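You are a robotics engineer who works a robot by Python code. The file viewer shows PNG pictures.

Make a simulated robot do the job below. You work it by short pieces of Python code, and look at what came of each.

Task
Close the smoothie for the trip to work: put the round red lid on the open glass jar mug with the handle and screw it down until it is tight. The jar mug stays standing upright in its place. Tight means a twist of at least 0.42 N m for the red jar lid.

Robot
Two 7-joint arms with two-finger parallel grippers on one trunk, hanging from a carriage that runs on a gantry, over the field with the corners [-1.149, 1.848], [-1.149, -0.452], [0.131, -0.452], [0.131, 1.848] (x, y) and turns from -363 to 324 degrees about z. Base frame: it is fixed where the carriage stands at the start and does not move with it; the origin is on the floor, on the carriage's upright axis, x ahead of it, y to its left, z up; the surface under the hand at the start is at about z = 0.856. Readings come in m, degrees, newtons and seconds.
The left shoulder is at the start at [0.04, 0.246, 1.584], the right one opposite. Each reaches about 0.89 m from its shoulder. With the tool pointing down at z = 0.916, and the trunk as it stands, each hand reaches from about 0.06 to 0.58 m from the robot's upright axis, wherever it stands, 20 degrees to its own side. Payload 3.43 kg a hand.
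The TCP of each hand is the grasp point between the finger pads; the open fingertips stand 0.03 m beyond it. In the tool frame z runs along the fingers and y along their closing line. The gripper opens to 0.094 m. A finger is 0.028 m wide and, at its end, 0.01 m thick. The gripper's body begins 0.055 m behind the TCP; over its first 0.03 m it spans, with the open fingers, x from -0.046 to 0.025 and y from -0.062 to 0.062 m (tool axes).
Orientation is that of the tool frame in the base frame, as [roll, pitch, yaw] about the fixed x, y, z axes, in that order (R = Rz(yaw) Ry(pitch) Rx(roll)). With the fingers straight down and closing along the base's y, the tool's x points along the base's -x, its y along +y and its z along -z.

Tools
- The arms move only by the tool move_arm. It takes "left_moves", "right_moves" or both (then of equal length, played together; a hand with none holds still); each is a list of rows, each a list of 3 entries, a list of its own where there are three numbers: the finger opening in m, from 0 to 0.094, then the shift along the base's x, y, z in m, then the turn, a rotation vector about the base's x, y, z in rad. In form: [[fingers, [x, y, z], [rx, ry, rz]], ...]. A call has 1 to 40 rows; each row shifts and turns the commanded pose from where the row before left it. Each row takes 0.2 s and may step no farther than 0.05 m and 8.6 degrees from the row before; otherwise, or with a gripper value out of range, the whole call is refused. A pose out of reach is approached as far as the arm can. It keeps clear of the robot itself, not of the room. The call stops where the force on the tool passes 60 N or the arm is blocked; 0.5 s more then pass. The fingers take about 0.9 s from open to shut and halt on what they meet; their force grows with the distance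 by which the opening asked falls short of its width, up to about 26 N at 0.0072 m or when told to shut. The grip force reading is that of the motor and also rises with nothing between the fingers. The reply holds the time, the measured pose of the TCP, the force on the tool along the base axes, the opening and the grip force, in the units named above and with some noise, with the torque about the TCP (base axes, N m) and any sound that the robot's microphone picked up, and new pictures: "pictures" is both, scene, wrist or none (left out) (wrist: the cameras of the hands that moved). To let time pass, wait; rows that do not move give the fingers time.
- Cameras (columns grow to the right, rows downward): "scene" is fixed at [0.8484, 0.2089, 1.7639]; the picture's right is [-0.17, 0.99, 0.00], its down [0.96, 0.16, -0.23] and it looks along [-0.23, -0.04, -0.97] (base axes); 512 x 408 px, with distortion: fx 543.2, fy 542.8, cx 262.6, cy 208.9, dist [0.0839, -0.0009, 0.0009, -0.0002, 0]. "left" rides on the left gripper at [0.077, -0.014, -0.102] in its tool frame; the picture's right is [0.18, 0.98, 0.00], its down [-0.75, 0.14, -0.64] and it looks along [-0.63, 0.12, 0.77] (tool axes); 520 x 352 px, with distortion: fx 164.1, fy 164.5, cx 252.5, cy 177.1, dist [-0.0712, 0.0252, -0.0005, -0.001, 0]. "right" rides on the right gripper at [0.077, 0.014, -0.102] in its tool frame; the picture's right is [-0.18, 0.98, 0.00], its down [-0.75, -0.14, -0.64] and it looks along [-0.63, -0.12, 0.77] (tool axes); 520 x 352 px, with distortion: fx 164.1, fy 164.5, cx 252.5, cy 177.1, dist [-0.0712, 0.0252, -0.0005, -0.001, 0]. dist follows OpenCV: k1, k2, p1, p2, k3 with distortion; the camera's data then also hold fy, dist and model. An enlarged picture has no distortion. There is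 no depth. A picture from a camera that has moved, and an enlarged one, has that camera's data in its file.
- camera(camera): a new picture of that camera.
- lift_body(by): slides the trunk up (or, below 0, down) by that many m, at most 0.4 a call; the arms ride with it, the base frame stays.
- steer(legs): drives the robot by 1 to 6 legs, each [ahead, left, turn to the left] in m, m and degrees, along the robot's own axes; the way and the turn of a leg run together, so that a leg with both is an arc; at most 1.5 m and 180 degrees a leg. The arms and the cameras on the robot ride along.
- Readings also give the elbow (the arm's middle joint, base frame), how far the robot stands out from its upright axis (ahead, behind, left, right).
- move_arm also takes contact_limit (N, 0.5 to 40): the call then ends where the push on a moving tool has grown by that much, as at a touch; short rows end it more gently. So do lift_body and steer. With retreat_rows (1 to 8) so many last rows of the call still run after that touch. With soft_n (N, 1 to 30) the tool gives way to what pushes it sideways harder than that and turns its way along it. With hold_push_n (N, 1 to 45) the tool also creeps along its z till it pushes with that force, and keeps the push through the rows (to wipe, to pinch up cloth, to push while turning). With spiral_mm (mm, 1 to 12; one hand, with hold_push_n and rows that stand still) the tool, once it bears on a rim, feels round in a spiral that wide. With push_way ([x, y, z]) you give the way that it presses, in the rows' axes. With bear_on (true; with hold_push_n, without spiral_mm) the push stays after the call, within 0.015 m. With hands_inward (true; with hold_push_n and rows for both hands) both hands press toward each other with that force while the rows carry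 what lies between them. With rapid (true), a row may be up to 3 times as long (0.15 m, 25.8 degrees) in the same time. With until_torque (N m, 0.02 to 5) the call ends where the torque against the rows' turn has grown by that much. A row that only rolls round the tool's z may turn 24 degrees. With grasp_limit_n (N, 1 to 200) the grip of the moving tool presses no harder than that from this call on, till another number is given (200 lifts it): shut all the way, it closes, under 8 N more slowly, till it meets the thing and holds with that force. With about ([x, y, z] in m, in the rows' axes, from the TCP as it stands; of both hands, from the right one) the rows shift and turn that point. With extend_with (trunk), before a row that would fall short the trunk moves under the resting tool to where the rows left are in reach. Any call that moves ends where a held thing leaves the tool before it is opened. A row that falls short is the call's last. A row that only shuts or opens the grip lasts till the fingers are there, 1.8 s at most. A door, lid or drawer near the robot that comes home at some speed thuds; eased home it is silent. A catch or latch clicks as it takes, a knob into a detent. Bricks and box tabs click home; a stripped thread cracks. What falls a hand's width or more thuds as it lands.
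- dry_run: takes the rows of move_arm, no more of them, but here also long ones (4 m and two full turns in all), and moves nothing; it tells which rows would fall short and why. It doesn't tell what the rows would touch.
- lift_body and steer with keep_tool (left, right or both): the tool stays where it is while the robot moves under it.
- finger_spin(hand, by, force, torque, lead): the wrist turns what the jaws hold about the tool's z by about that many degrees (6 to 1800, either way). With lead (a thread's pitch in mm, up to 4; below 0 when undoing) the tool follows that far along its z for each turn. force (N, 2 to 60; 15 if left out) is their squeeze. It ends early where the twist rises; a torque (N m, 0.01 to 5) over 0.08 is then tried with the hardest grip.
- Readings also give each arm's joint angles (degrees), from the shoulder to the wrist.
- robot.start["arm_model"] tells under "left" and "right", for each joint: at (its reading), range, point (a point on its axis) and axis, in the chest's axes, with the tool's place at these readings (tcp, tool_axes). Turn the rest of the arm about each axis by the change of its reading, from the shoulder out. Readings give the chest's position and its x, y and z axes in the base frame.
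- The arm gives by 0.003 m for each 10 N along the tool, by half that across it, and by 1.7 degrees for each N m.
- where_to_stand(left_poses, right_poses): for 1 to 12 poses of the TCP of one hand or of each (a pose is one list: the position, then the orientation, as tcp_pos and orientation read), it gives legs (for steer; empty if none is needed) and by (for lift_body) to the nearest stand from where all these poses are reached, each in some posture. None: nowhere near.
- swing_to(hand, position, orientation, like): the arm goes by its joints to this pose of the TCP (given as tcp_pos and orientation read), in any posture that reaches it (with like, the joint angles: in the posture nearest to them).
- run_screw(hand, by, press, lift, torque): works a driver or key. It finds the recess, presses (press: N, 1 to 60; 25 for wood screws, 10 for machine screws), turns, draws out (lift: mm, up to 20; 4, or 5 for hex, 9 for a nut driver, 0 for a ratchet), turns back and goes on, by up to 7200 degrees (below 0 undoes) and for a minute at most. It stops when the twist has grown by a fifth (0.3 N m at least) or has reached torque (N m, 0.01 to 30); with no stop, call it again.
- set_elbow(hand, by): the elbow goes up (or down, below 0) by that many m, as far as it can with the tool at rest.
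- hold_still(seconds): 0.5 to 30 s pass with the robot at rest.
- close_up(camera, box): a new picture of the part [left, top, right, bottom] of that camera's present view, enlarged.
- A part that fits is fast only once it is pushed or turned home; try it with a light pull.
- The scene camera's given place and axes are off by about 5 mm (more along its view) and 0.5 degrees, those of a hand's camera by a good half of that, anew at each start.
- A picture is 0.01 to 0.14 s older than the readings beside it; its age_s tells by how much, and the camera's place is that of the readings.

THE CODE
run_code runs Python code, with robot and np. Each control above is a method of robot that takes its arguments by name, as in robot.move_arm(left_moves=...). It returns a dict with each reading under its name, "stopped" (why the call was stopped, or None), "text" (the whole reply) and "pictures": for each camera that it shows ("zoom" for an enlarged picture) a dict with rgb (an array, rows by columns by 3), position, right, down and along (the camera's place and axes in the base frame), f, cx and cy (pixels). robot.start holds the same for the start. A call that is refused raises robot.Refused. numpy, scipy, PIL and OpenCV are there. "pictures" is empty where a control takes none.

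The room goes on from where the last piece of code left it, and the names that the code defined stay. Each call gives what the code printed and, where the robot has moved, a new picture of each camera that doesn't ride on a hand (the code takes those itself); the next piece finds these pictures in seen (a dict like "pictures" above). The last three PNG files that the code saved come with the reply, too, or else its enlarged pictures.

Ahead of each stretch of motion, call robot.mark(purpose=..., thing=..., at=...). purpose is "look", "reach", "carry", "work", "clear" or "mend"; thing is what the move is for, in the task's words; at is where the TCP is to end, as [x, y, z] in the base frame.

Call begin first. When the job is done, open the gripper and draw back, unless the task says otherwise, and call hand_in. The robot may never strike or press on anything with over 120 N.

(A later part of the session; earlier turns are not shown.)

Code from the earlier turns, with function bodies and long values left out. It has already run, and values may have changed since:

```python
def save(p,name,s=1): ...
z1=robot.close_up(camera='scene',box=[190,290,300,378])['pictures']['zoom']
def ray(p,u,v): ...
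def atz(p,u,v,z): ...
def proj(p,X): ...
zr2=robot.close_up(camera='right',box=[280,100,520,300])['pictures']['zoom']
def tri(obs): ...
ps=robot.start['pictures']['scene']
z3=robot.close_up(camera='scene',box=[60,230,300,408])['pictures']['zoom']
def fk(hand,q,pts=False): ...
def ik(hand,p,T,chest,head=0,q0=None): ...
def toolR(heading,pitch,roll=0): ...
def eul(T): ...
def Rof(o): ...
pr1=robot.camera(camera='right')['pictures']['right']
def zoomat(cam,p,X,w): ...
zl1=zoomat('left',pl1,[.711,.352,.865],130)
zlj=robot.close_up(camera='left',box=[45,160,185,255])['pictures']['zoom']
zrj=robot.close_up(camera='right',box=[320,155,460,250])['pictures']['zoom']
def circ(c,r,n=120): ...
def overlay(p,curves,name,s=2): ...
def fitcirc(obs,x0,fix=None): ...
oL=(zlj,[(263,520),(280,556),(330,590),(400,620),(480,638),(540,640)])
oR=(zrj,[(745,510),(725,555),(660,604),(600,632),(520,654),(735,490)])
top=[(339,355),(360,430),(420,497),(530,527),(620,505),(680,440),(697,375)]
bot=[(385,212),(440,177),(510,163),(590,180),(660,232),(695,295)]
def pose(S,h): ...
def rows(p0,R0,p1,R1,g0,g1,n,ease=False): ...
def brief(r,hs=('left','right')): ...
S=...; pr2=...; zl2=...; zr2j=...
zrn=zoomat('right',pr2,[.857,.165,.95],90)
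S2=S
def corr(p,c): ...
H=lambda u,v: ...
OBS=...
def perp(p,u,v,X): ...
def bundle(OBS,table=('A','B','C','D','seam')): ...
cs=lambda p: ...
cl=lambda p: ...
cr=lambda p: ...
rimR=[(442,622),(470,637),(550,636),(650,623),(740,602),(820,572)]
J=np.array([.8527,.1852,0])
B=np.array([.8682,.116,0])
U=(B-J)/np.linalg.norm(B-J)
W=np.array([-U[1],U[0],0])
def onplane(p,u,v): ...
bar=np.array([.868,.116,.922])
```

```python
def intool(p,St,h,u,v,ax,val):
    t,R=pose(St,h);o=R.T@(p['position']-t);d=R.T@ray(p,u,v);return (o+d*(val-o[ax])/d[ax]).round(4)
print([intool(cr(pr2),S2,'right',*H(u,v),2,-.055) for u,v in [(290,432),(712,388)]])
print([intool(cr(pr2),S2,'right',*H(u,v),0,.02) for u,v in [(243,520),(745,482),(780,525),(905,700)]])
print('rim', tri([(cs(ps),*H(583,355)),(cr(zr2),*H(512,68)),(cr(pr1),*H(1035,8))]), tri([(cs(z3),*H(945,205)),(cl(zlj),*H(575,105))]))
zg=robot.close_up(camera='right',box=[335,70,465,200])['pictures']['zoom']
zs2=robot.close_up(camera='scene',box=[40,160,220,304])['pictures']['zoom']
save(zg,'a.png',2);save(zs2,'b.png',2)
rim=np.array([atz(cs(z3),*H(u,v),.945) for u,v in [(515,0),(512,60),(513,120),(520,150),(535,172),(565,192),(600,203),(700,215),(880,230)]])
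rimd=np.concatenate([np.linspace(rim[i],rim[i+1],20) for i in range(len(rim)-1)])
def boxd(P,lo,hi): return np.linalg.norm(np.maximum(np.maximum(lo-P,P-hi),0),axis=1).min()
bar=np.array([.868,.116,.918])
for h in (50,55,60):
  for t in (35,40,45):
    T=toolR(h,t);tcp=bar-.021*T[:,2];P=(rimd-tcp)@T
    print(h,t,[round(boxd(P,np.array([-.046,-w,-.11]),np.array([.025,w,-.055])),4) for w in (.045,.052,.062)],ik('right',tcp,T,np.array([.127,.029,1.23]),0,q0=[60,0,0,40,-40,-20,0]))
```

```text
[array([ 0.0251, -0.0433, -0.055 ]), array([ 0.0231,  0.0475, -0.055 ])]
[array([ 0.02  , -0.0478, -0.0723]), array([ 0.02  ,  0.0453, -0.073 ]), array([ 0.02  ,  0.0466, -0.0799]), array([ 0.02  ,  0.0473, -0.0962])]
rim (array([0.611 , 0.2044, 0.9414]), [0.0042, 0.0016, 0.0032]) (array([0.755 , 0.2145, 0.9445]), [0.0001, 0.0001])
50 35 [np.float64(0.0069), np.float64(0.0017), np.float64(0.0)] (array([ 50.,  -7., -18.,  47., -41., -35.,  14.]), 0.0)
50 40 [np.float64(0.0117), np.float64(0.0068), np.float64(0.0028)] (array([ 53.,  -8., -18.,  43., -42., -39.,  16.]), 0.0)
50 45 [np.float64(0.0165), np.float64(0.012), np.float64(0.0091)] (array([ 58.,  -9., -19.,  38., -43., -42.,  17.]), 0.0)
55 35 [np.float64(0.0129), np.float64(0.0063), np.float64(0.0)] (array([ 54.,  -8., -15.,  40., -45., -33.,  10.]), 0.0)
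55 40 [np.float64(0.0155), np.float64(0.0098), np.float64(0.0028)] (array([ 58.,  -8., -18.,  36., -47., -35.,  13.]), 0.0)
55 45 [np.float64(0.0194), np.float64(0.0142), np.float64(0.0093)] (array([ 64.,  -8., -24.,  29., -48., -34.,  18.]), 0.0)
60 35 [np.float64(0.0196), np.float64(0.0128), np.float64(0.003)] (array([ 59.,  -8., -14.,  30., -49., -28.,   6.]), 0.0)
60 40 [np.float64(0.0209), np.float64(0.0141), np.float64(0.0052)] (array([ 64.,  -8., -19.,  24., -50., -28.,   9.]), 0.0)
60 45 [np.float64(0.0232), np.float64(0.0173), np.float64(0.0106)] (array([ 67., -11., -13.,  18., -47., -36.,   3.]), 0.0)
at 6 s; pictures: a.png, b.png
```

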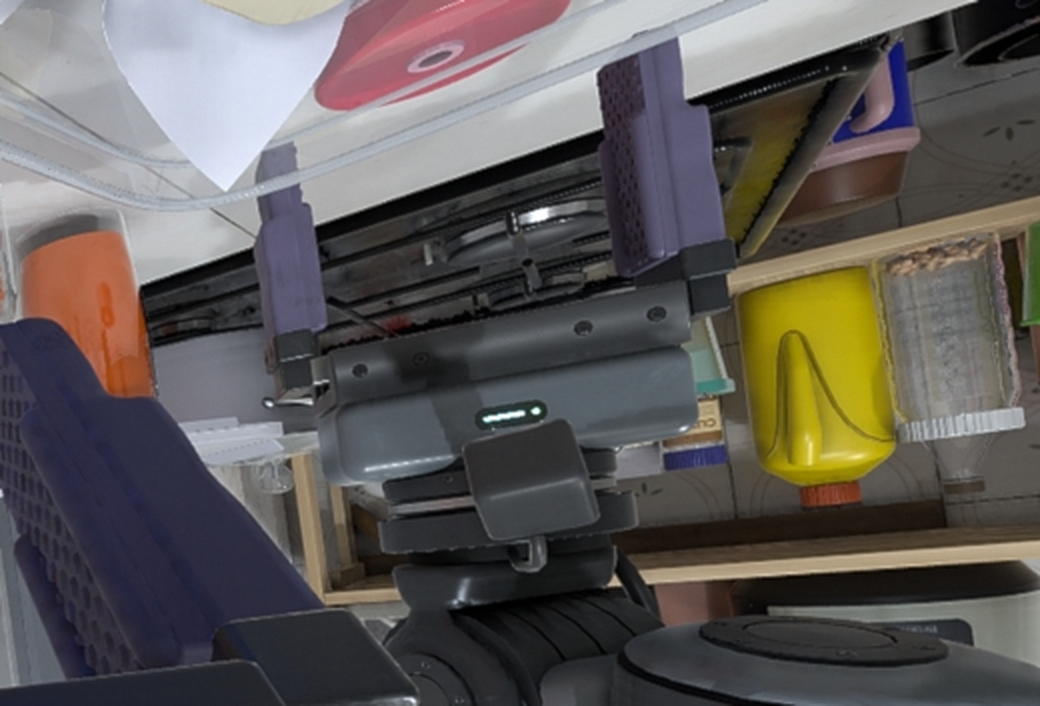

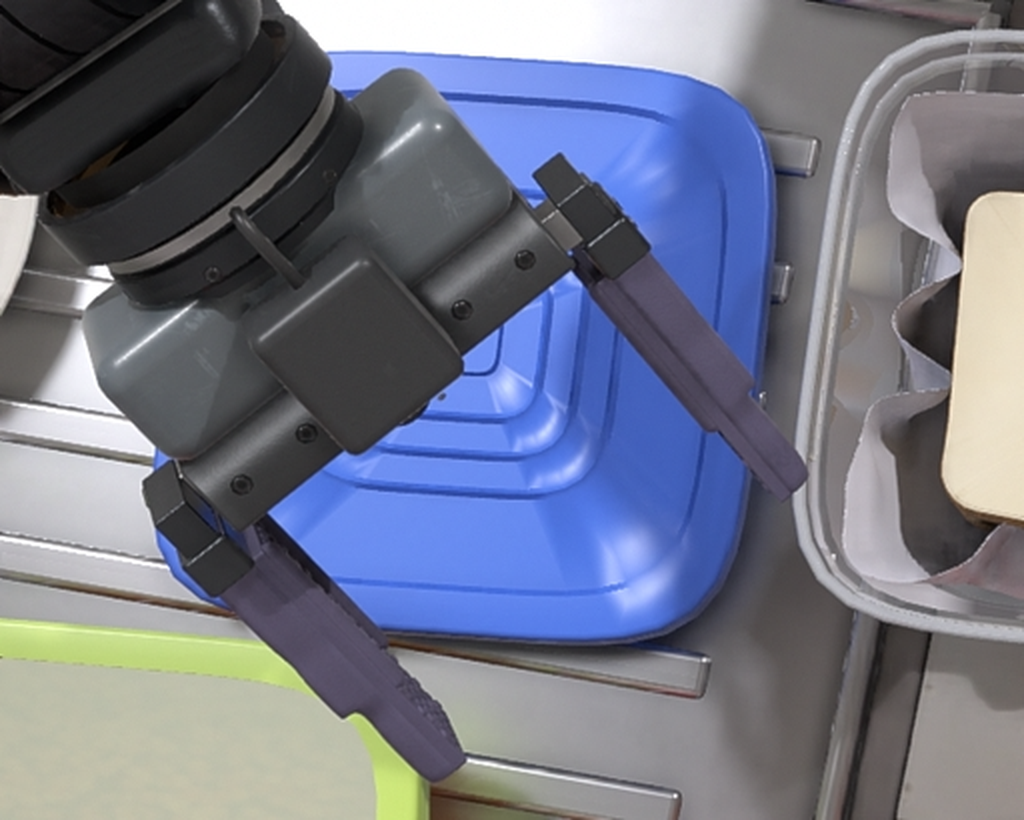

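```python
TR=toolR(55,40)
for cz in (1.23,1.25):
    ch=np.array([.127,.029,cz])
    print(ik('left',[.711,.3505,.924],toolR(70,90),ch,q0=S['left_joint angles']),ik('right',bar-.021*TR[:,2],TR,ch,q0=[60,0,0,40,-40,-20,0]),ik('left',[.853,.185,1.0],toolR(0,90),ch))
robot.mark(purpose='reach',thing='handle of the jar mug',at=list(bar-.021*TR[:,2]))
S=robot.lift_body(by=-0.235,keep_tool='both');brief(S);print(S['left_elbow'],S['right_elbow'])
p,R=pose(S,'left');q,Q=pose(S,'right')
Lm=rows(p,R,[.853,.185,1.035],toolR(150,90),.094,.094,1)+[[.094,[0,0,-.035],[0,0,0]]]+[[.094,[0,0,0],[0,0,-1.3]]]*4
Rm=rows(q,Q,bar-.021*TR[:,2],TR,.03,.03,1)+[[.03,[0,0,0],[0,0,0]]]*5
print(robot.dry_run(left_moves=Lm,right_moves=Rm)['text'])
```

```text
(array([  32.,    4.,    7.,   85.,   -0., -114.,   62.]), 18.4) (array([ 58.,  -8., -18.,  36., -47., -35.,  13.]), 0.0) (array([  72.,   -8.,   -4.,   29.,    7., -101.,    1.]), 0.0)
(array([  32.,    4.,    7.,   83.,   -0., -114.,   62.]), 8.3) (array([ 58.,  -8., -21.,  32., -45., -31.,  13.]), 0.0) (array([ 71.,  -8.,  -4.,  27.,   7., -98.,   1.]), 0.0)
t 8.5 stopped None chest [0.1278, 0.0294, 1.371]
left [0.7114, 0.3512, 0.9238] [179.9, 0.0, -110.1] [-0.1, 0.5, 0.4] [0.01, 0.0, -0.01] 0.0939 0.1 [31.5, 5.2, -4.2, 65.5, 43.8, -99.6, 27.5]
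right [0.7755, 0.015, 1.0288] [-180.0, 50.1, -129.8] [-0.9, -0.9, 0.1] [0.0, 0.02, -0.03] 0.094 0.0 [28.2, -14.5, 9.1, 75.6, -52.3, -60.8, -1.3]
  > right hand out of reach, approached as far as the arm can: row 1
[0.3723, 0.306, 1.0974] [0.3518, -0.1378, 1.095]
left hand would fall short: row 1, 2, 3, 4, 5, 6 (row 1: the arm is stretched; short by 0.006 m and 2.0 degrees; the last pose is in reach with the trunk moved by -0.05 m; with extend_with the robot looks for a place from which the rows are in reach)
right hand would fall short: row 1, 2, 3, 4, 5, 6 (row 1: the arm is stretched; short by 0.012 m and 0.0 degrees; the last pose is in reach with the trunk moved by -0.05 m; with extend_with the robot looks for a place from which the rows are in reach)
at 9 s; pictures: scene
```

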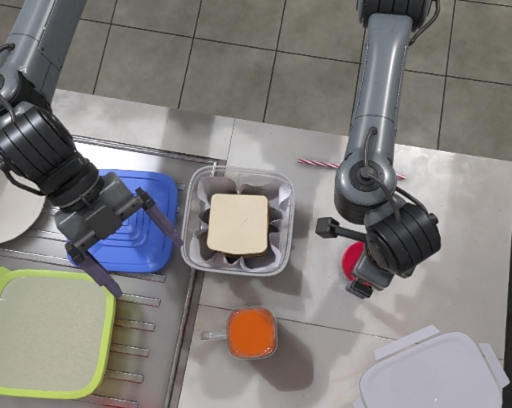

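```python
LID=np.array([.7119,.3475,.8912])
Lm=rows(*pose(S,'left'),LID,toolR(75,90),.094,.094,9,True)
Rm=rows(*pose(S,'right'),bar-.056*TR[:,2],TR,.094,.028,9,True)
for i,rw in enumerate(Rm): rw[0]=max(.028,.094-.022*(i+1))
d=robot.dry_run(left_moves=Lm,right_moves=Rm)['text'];print(d)
if 'every row' in d:
    robot.mark(purpose='reach',thing='round red lid (left hand) and handle of the jar mug (right hand)',at=list(LID))
    S=robot.move_arm(left_moves=Lm,right_moves=Rm,pictures='wrist');brief(S);S3=S
    pl3=S['pictures']['left'];pr3=S['pictures']['right']
    zl3=zoomat('left',pl3,[.712,.3475,.865],180)
    zr3=zoomat('right',pr3,[.865,.135,.925],200)
    save(zl3,'a.png',2);save(pr3,'b.png',2);save(zr3,'c.png',2)
```

```text
every row is in reach
t 10.8 stopped None chest [0.1279, 0.0294, 1.3672]
left [0.7121, 0.3468, 0.8901] [-179.8, 0.0, -105.2] [0.3, 0.4, -0.4] [0.01, -0.03, 0.02] 0.0939 0.1 [31.6, 2.1, -0.4, 60.6, 44.4, -92.8, 29.7]
right [0.8426, 0.0818, 0.9536] [-179.9, 49.6, -125.1] [0.5, -0.5, 0.2] [-0.01, -0.02, 0.03] 0.0285 0.1 [48.9, -12.3, 1.1, 28.1, -33.3, -36.3, -19.1]
  > left joints allow a turn about the tool's z of: [330.0, -200.0]
  > right joints allow a turn about the tool's z of: [60.0, -290.0]
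at 11 s; pictures: scene, a.png, b.png, c.png
```

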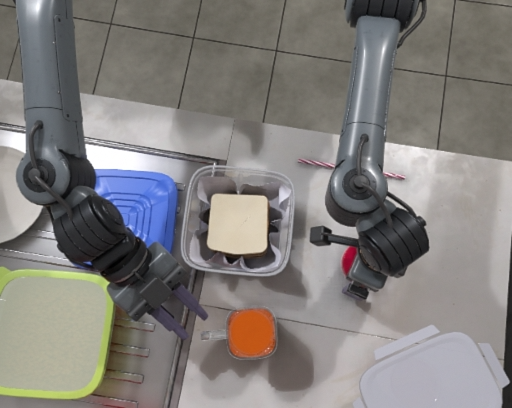

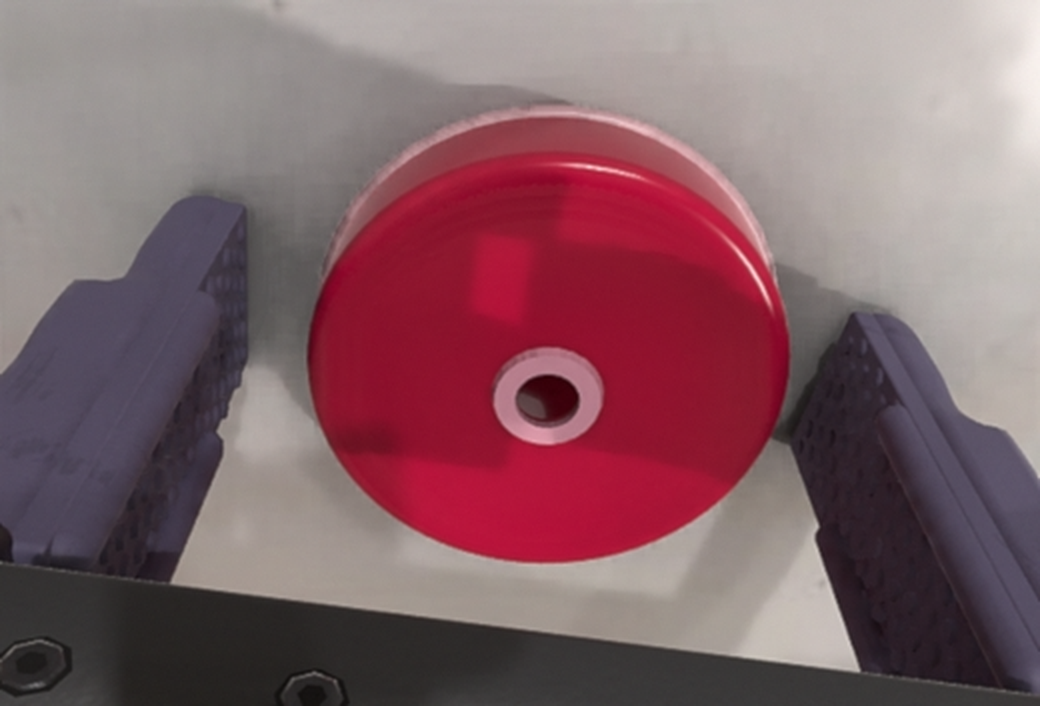

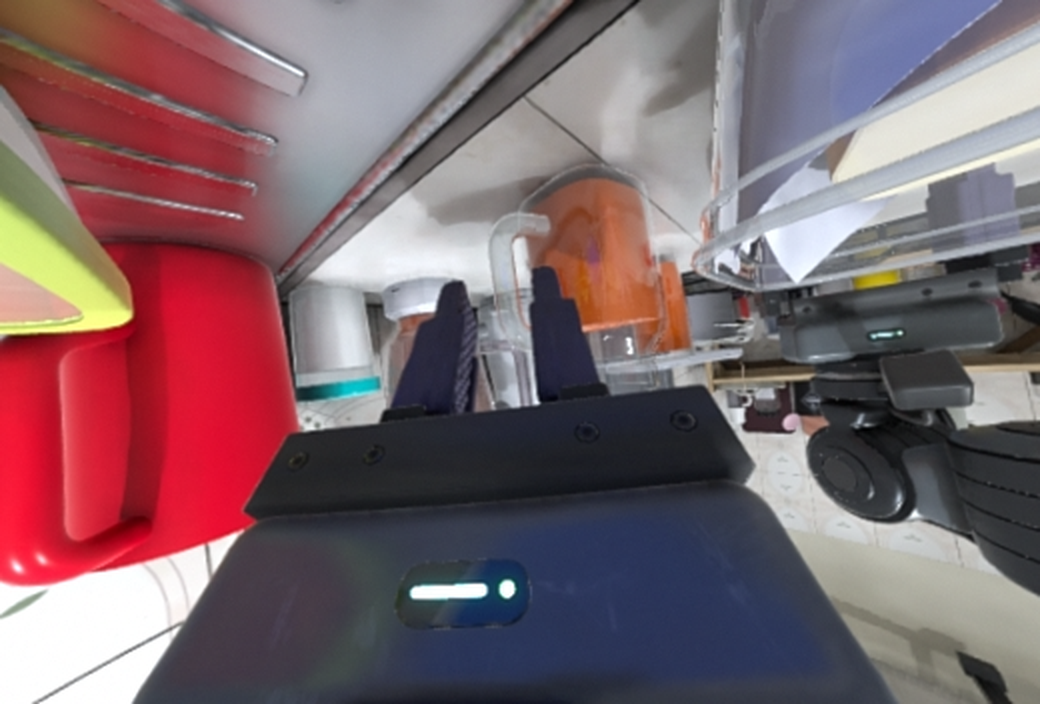

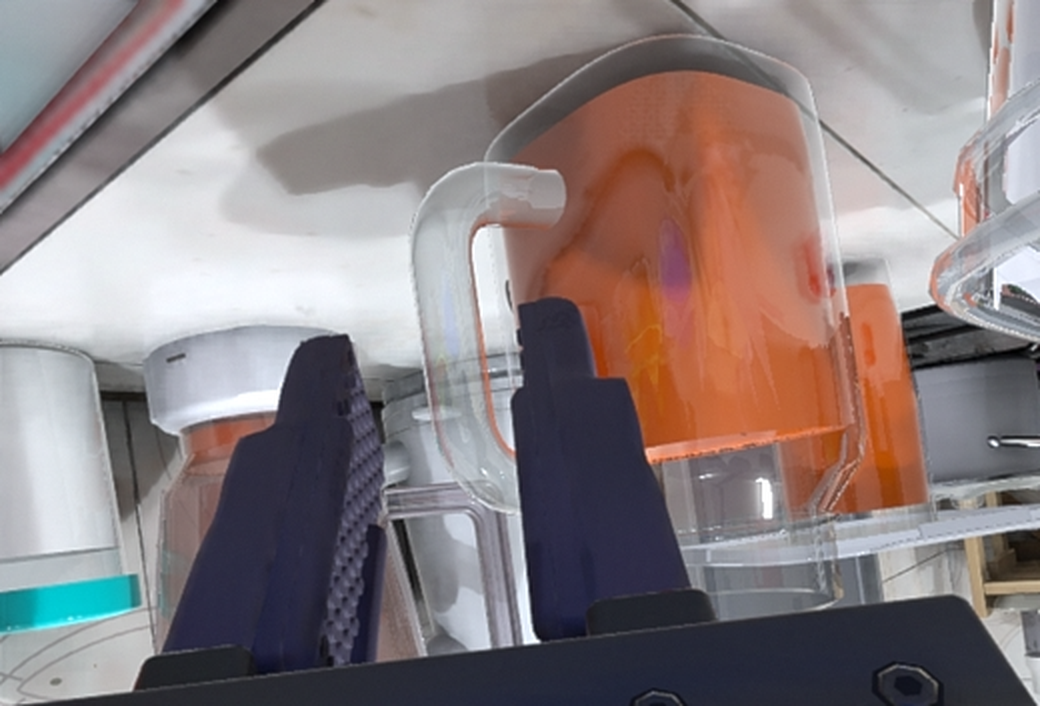

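```python
OBS['hole'].append(('l',zl3,*H(548,400)))
OBS['seam'].append(('r',pr3,*H(525,96)))
OBS['arm']=[('r',zr2j,*H(452,218)),('r',zr3,*H(555,197))]
CC,PP=bundle(OBS)
t,R=pose(S3,'left');print('lid in tool',R.T@(PP['hole']-t), intool(cl(zl3),S3,'left',*H(548,400),2,t[2]-PP['hole'][2]))
top3=[(308,365),(322,440),(390,515),(470,550),(550,562),(650,545),(730,495),(778,420),(789,350)]
bot3=[(345,220),(390,163),(470,117),(560,105),(660,130),(735,188),(768,245)]
top2=[(335,335),(350,412),(410,487),(530,526),(640,497),(712,420),(742,320)]
bot2=[(370,212),(420,155),(480,122),(545,114),(630,135),(700,193)]
print(fitcirc([(cl(zl3),top3),(cl(zl2),top2),(cl(zl1),top)],[.712,.3475,.873,.036]),fitcirc([(cl(zl3),bot3),(cl(zl2),bot2),(cl(zl1),bot)],[.712,.3475,.858,.037]))
print('jar from scene',atz(cs(z1),285,199,.988),'bar',atz(cs(z1),68,213,.93))
print('bar',tri([(cs(z1),68,213),(cr(zr3),*H(450,335))]),tri([(cs(z1),68,213),(cr(zr2j),*H(364,310))]))
Xb=tri([(cs(z1),68,213),(cr(zr3),*H(450,335))])[0]
t,R=pose(S3,'right');print('bar in tool',R.T@(Xb-t),intool(cr(zr3),S3,'right',*H(450,335),2,.056))
print('tips',intool(cr(zr3),S3,'right',*H(347,335),2,.03),intool(cr(zr3),S3,'right',*H(520,304),2,.03))
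print('centre line',np.array([onplane(cr(zr3),*H(u,v)) for u,v in [(550,197),(490,194),(455,210),(443,250),(446,295),(450,335),(456,380),(466,430),(490,470)]]))
```

```text
rms 0.58 max 2.15 a,table,tip [0.0136 0.8602 0.0302]
s [-2.   2.1 -0.8] [-0.37 -0.34  0.13]
l [-1.7  0.8  2.3] [-0.31 -0.62  0.13]
r [2.4 1.9 2.2] [ 0.17 -0.01 -0.22]
{'hole': array([0.7117, 0.3474, 0.8777]), 'A': array([0.6629, 0.3663, 0.8603]), 'B': array([0.6599, 0.409 , 0.8603]), 'C': array([0.7425, 0.2941, 0.8602]), 'D': array([0.6343, 0.4264, 0.8602]), 's1': array([0.5519, 0.2141, 0.8637]), 's2': array([0.553 , 0.3984, 0.8654]), 'seam': array([0.8223, 0.0904, 0.8603]), 'arm': array([0.8504, 0.1393, 0.8934])}
lid in tool [-0.00047413  0.0005866   0.01239803] [-0.001   0.0014  0.0124]
(array([0.7111, 0.3467, 0.8779, 0.0352]), 2.8) (array([0.7107, 0.3467, 0.8628, 0.0363]), 2.24)
jar from scene [0.85179377 0.18658894 0.988     ] bar [0.86778616 0.11719163 0.93      ]
bar (array([0.8672, 0.1169, 0.9214]), [0.0009, 0.0009]) (array([0.8675, 0.1163, 0.9171]), [0.0007, 0.0007])
bar in tool [-0.0032583   0.00014959  0.05351048] [-0.0044  0.0008  0.056 ]
tips [ 0.0119 -0.0144  0.03  ] [0.0122 0.0162 0.03  ]
centre line [[0.0337 0.8871]
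 [0.0519 0.8888]
 [0.0623 0.8937]
 [0.0669 0.9028]
 [0.0677 0.9124]
 [0.0681 0.9209]
 [0.0681 0.9304]
 [0.0673 0.941 ]
 [0.0624 0.9497]]
at 11 s; pictures: none, as the robot has not moved
```

```python
del OBS['arm']
robot.mark(purpose='reach',thing='round red lid',at=list(LID))
S=robot.move_arm(left_moves=[[0,[0,0,0],[0,0,0]]]);brief(S,['left'])
assert .064<S['left_grip_width']<.078
P0,R0=pose(S,'left');P1=np.array([.715,.335,1.02]);P2=np.array([.80,.237,1.034])
n=14;s=np.linspace(0,1,n+1);s=.5*s+.5*(3*s**2-2*s**3)
Pb=np.array([(1-a)**2*P0+2*a*(1-a)*P1+a*a*P2 for a in s]);yw=np.radians(85)*s
Lm=[[0,(Pb[i+1]-Pb[i]).tolist(),[0,0,float(yw[i+1]-yw[i])]] for i in range(n)]
d=robot.dry_run(left_moves=Lm)['text'];print(d)
if 'every row' in d:
    robot.mark(purpose='carry',thing='round red lid',at=[.852,.186,1.01])
    S=robot.move_arm(left_moves=Lm,pictures='wrist');brief(S);S4=S
    pl4=S['pictures']['left']
    zl4=zoomat('left',pl4,[.852,.186,.97],150)
    zl4b=zoomat('left',pl4,P2-[0,0,.02],180)
    save(pl4,'a.png',2);save(zl4,'b.png',2);save(zl4b,'c.png',2)
```

```text
t 12.1 stopped None chest [0.1281, 0.0294, 1.3672]
left [0.7126, 0.347, 0.8906] [-179.8, 0.0, -105.2] [-0.7, 0.8, 0.0] [-0.01, 0.02, -0.04] 0.0718 26.0 [31.7, 2.1, -0.4, 60.6, 44.4, -92.9, 29.8]
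  > left joints allow a turn about the tool's z of: [330.0, -200.0]
every row is in reach
t 15.3 stopped None chest [0.1278, 0.0294, 1.3684]
left [0.7988, 0.2372, 1.0336] [179.8, 0.0, -20.3] [-0.4, 0.1, -0.4] [0.02, 0.01, -0.04] 0.0718 25.9 [59.4, -6.0, -12.9, 34.8, 64.1, -99.2, 107.7]
right [0.8422, 0.0817, 0.9533] [-179.9, 49.6, -125.1] [-0.4, 0.1, -0.4] [0.0, 0.01, 0.02] 0.0285 0.0 [48.6, -12.3, 1.1, 28.8, -33.5, -36.7, -18.8]
  > left joints allow a turn about the tool's z of: [150.0, -80.0]
at 15 s; pictures: scene, a.png, b.png, c.png
```

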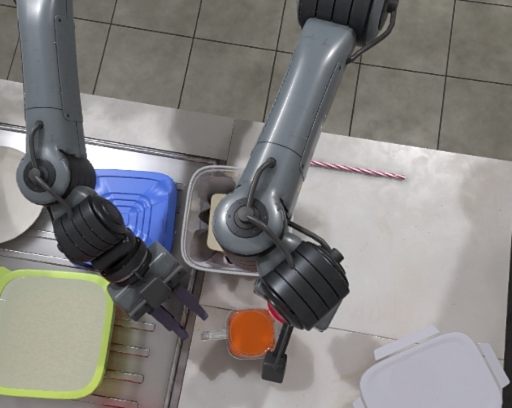

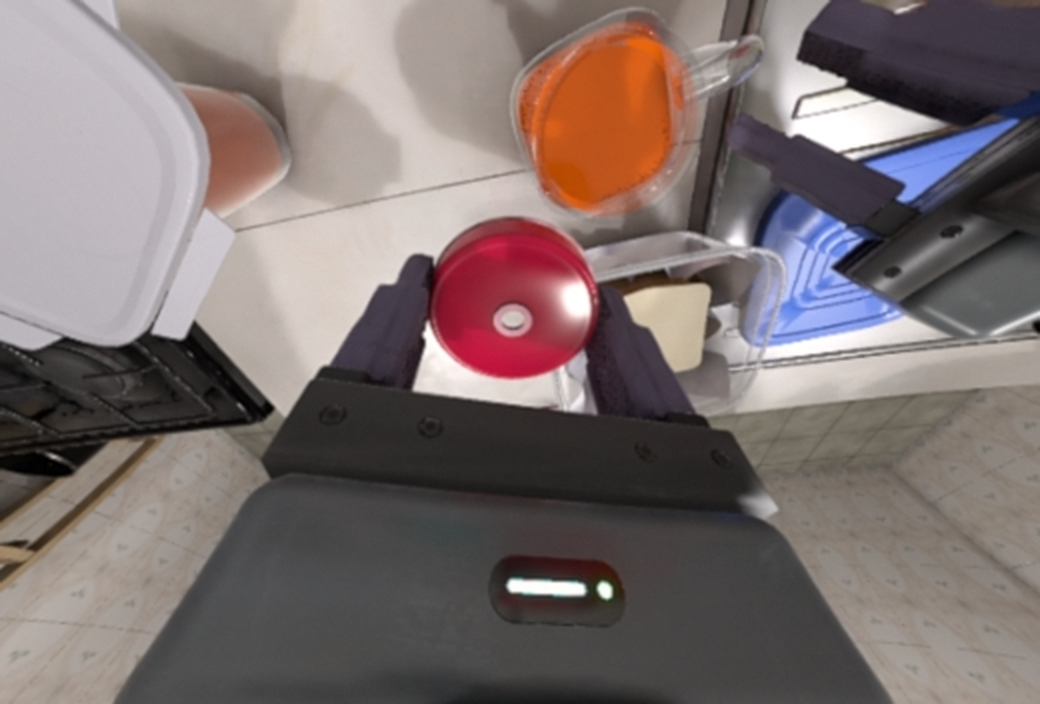

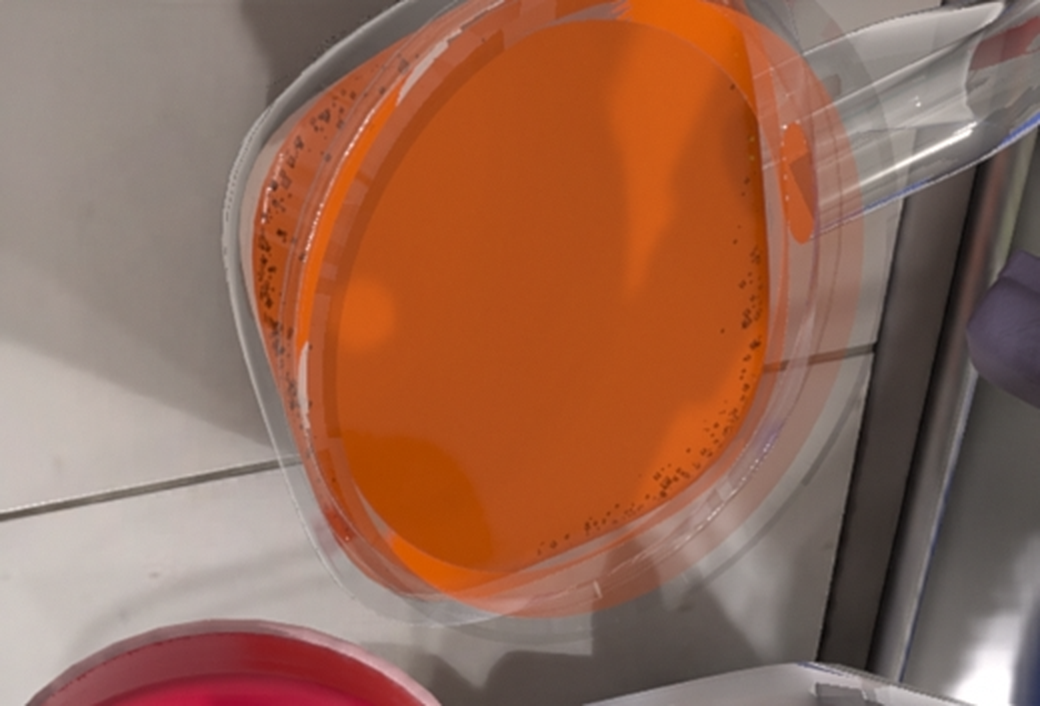

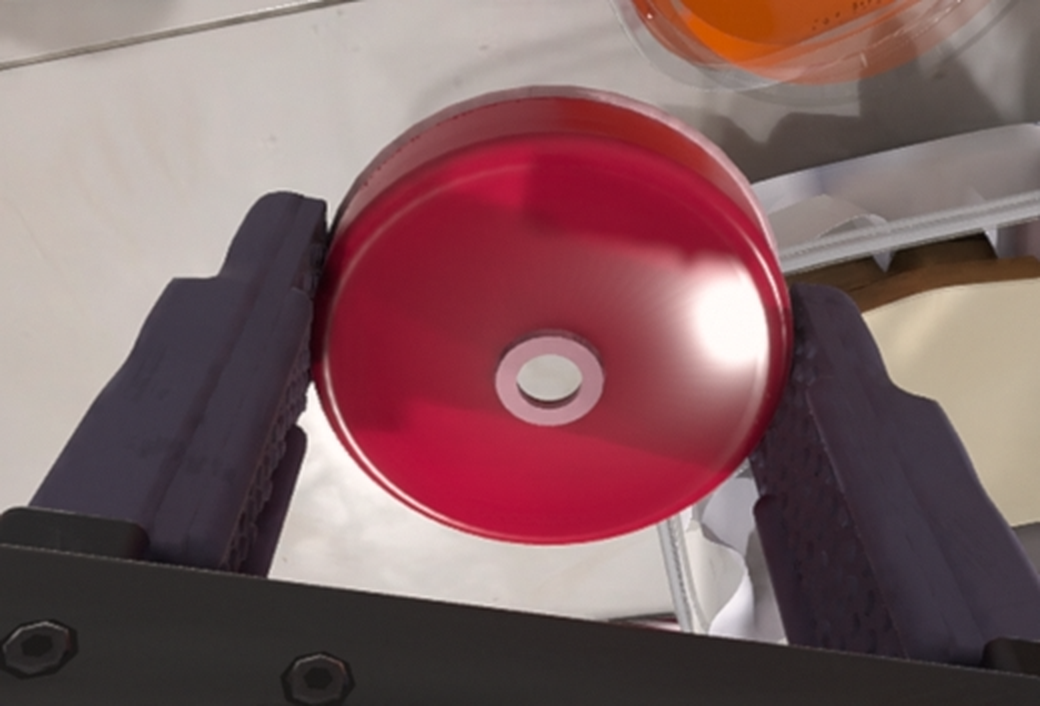

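```python
OBS['seam'].append(('l',zl4,*H(874,349)))
CC,PP=bundle(OBS)
mouth4=[(337,380),(347,280),(385,180),(450,90),(520,42),(610,19),(700,48),(755,115),(365,505),(410,552),(470,570)]
mouthS=[(379,400),(400,308),(470,230),(570,204),(670,237),(738,310),(759,400),(733,493),(660,567),(565,592),(470,562),(402,492)]
print(fitcirc([(cl(zl4),mouth4)],[.852,.186,.988,.029],{2:.988}),fitcirc([(cs(z1),mouthS)],[.852,.186,.988,.029],{2:.988}))
print(fitcirc([(cl(zlj),oL[1]),(cr(zrn),rimR)],[.855,.19,.985,.033]))
overlay(cl(zl4),[circ([.852,.186,.988],.0286),circ([.852,.186,.988],.033)],'a.png')
print('lid in tool',intool(cl(zl4b),S4,'left',*H(550,380),2,.0124))
p,R=pose(S,'left');q,Q=pose(S,'right')
for dz in (.09,.12,.14):
    Lm=[[0,[0,0,dz],[0,0,0]],[0,[.853-p[0],.186-p[1],-.005],[0,0,0]],[0,[0,0,-.025],[0,0,0]]]+[[0,[0,0,0],[0,0,-.4]]]*14
    Rm=[[.028,[0,0,dz],[0,0,0]],[.028,list(.035*TR[:,2]),[0,0,0]]]+[[.028,[0,0,0],[0,0,0]]]*15
    print(dz,robot.dry_run(left_moves=Lm,right_moves=Rm)['text'])
```

```text
rms 0.59 max 2.1 a,table,tip [0.0136 0.8602 0.0303]
s [-2.   2.2  0.1] [-0.36 -0.32  0.17]
l [-1.7  0.8  2.2] [-0.28 -0.6   0.18]
r [2.4 2.  2.3] [ 0.23 -0.01 -0.2 ]
{'hole': array([0.7116, 0.3475, 0.8775]), 'A': array([0.6627, 0.3664, 0.8602]), 'B': array([0.6598, 0.4092, 0.8602]), 'C': array([0.7423, 0.2941, 0.8602]), 'D': array([0.6342, 0.4266, 0.8602]), 's1': array([0.5516, 0.2143, 0.8636]), 's2': array([0.5528, 0.3986, 0.8653]), 'seam': array([0.8216, 0.0907, 0.8602])}
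(array([0.8537, 0.1891, 0.988 , 0.0256]), 5.26) (array([0.8511, 0.1863, 0.988 , 0.0282]), 1.26)
(array([0.8527, 0.1826, 0.9884, 0.031 ]), 1.93)
lid in tool [0.0003 0.0011 0.0124]
0.09 every row is in reach
0.12 every row is in reach
0.14 left hand would fall short: row 1 (row 1: joint 5, 6 at its end (1 is at the shoulder); short by 0.046 m and 0.0 degrees; another posture of the arm reaches the last pose; with extend_with the robot looks for a place from which the rows are in reach)
at 15 s; pictures: scene, a.png
```

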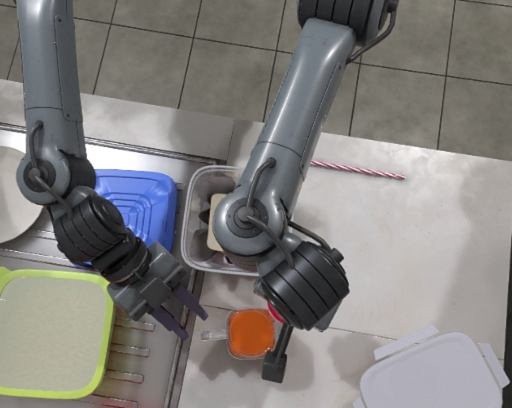

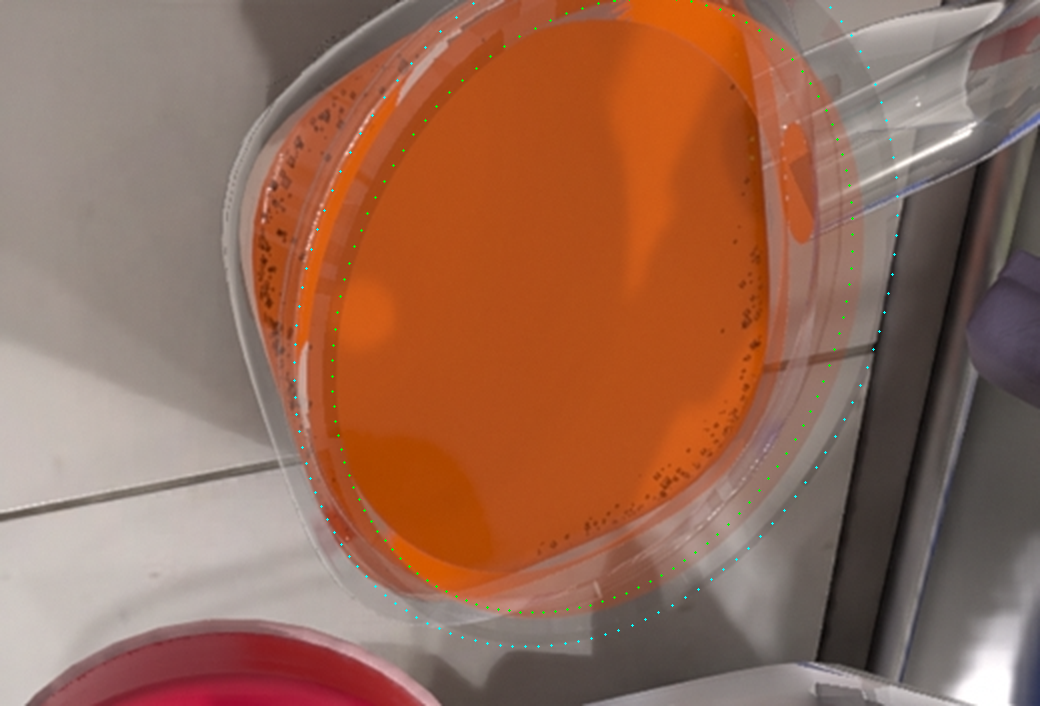

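```python
bar=np.array([.8672,.1168,.919])
RG=bar-.021*TR[:,2]
robot.mark(purpose='reach',thing='handle of the jar mug',at=list(RG))
S=robot.lift_body(by=-0.095,keep_tool='both');brief(S)
Rm=rows(*pose(S,'right'),RG,TR,.028,.028,5,True)
d=robot.dry_run(right_moves=Rm)['text'];print(d)
if 'every row' in d and S['chest position'][2]<1.30:
    S=robot.move_arm(right_moves=Rm,contact_limit=4,pictures='wrist');brief(S);S5=S
    pr5=S['pictures']['right']
    zr5=zoomat('right',pr5,[.865,.135,.925],240)
    zs5=robot.close_up(camera='scene',box=[150,250,300,370])['pictures']['zoom']
    zl5=robot.close_up(camera='left',box=[240,0,480,162])['pictures']['zoom']
    save(zr5,'a.png',2);save(zs5,'b.png',2);save(zl5,'c.png',2)
```

```text
t 17.9 stopped None chest [0.1276, 0.0287, 1.2746]
left [0.8008, 0.2373, 1.0334] [-179.8, 0.1, -20.0] [-0.2, -0.8, -0.5] [-0.02, 0.0, -0.01] 0.0718 26.0 [73.7, -5.3, -28.1, 20.7, 84.1, -115.3, 90.0]
right [0.8421, 0.0813, 0.9534] [-179.9, 49.8, -125.2] [0.4, -0.5, 0.2] [-0.02, 0.02, 0.02] 0.0285 0.1 [45.9, -14.1, 3.1, 48.6, -41.7, -52.2, -7.6]
every row is in reach
t 19.8 stopped None chest [0.1276, 0.0287, 1.2748]
left [0.8008, 0.2371, 1.0332] [-179.8, 0.1, -20.0] [0.1, 0.4, -0.2] [0.0, 0.0, 0.0] 0.0718 26.3 [73.6, -5.3, -28.1, 20.8, 84.0, -115.3, 90.1]
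right [0.8571, 0.102, 0.9322] [179.6, 50.1, -125.0] [-0.5, 0.6, 0.4] [-0.01, -0.01, 0.02] 0.0285 0.1 [52.3, -14.6, 2.1, 33.4, -35.4, -44.0, -13.7]
  > right joints allow a turn about the tool's z of: [40.0, -290.0]
at 20 s; pictures: scene, a.png, b.png, c.png
```

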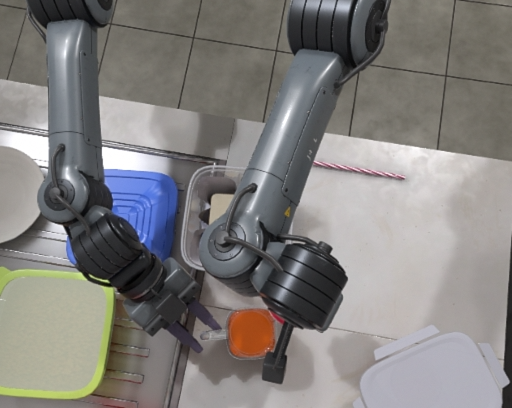

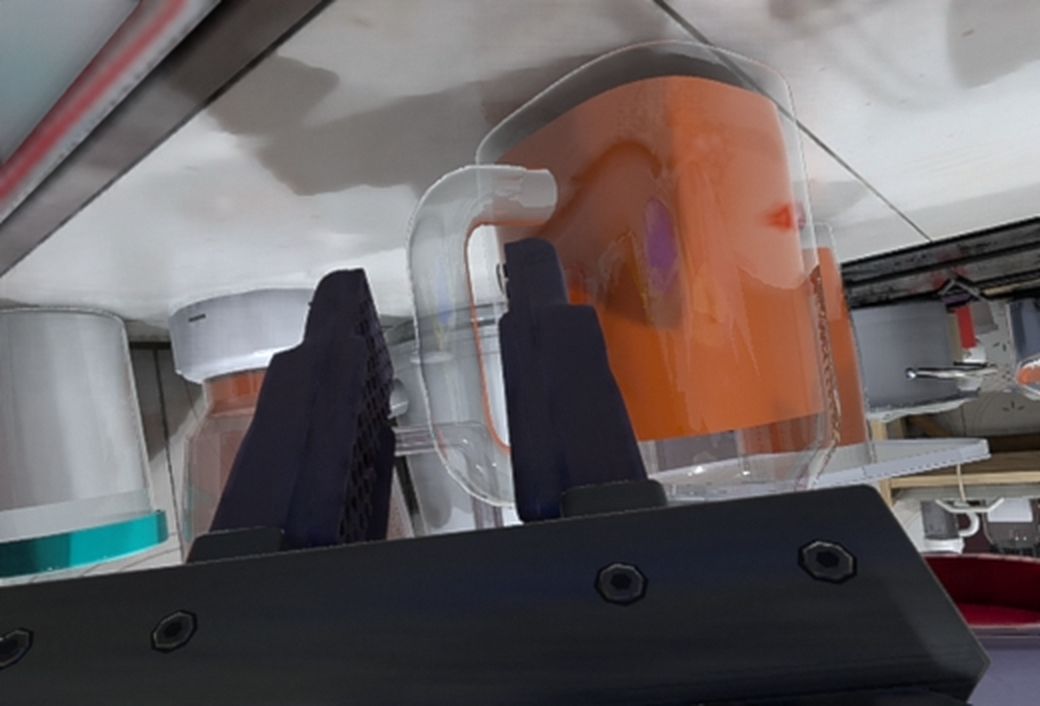

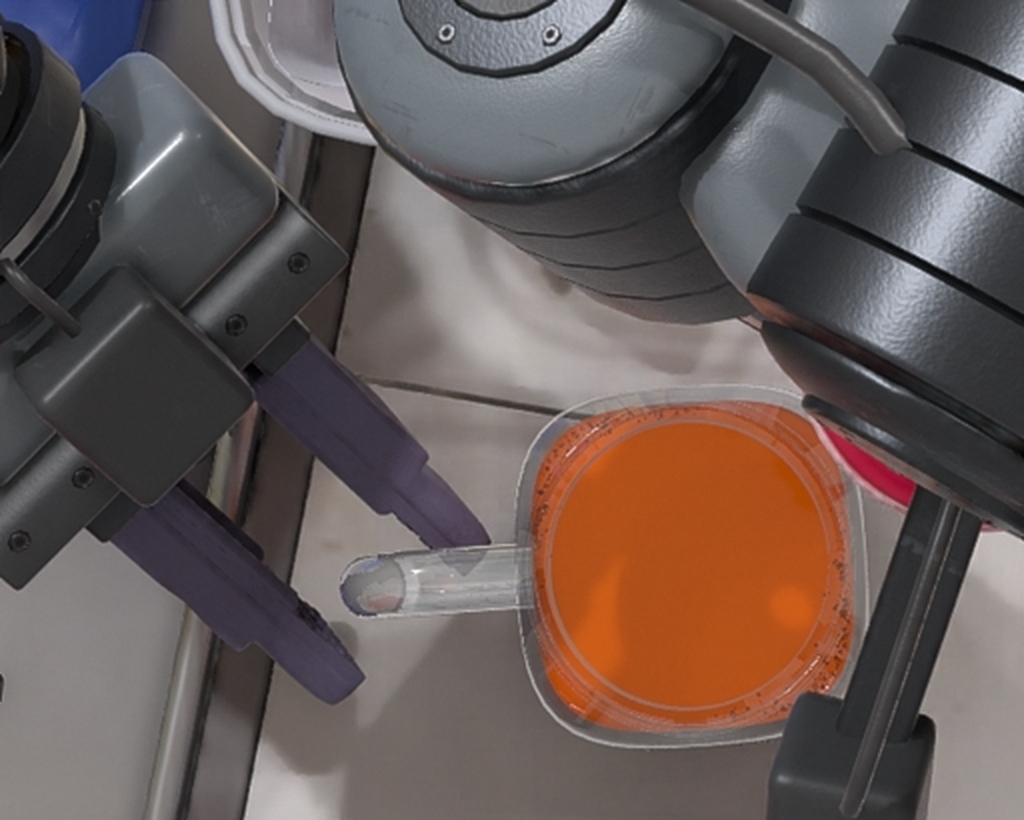

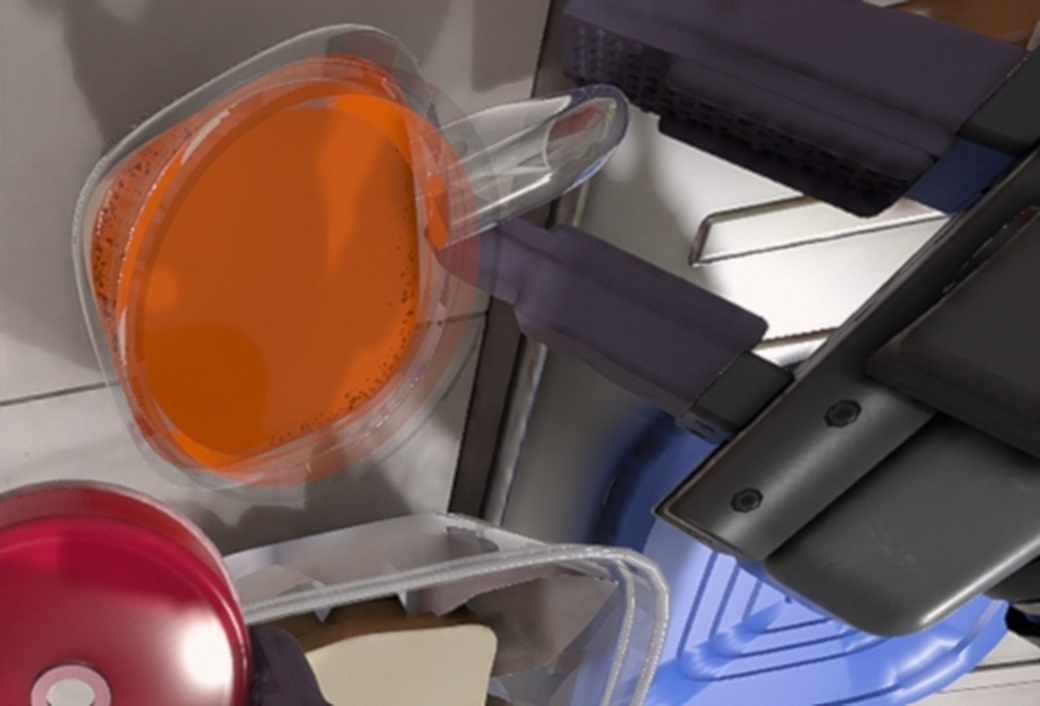

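```python
robot.mark(purpose='reach',thing='handle of the jar mug',at=list(RG))
S=robot.move_arm(right_moves=[[0,[0,0,0],[0,0,0]]],grasp_limit_n=15);brief(S);S6=S
pr6=robot.camera(camera='right')['pictures']['right']
zr6=zoomat('right',pr5,[.865,.135,.925],240)
zs6=robot.close_up(camera='scene',box=[150,250,300,370])['pictures']['zoom']
zl6=robot.close_up(camera='left',box=[220,0,390,115])['pictures']['zoom']
save(zr6,'a.png',2)
overlay(cs(zs6),[circ([.8511,.1863,.988],.0282)],'b.png')
overlay(cl(zl6),[circ([.852,.186,.988],.0286),circ([.852,.186,.988],.032)],'c.png')
```

```text
t 21.6 stopped None chest [0.1277, 0.0287, 1.2748]
left [0.8009, 0.2371, 1.0332] [-179.8, 0.1, -20.0] [0.1, -0.5, 0.2] [-0.02, -0.03, 0.0] 0.0718 26.1 [73.6, -5.3, -28.1, 20.8, 84.0, -115.3, 90.1]
right [0.8571, 0.1022, 0.9323] [179.9, 50.1, -124.8] [-0.4, 0.0, 0.2] [0.0, 0.06, 0.0] 0.0136 15.8 [52.2, -14.6, 2.0, 33.6, -35.4, -44.0, -13.6]
  > right joints allow a turn about the tool's z of: [40.0, -290.0]
at 22 s; pictures: scene, a.png, b.png, c.png
```

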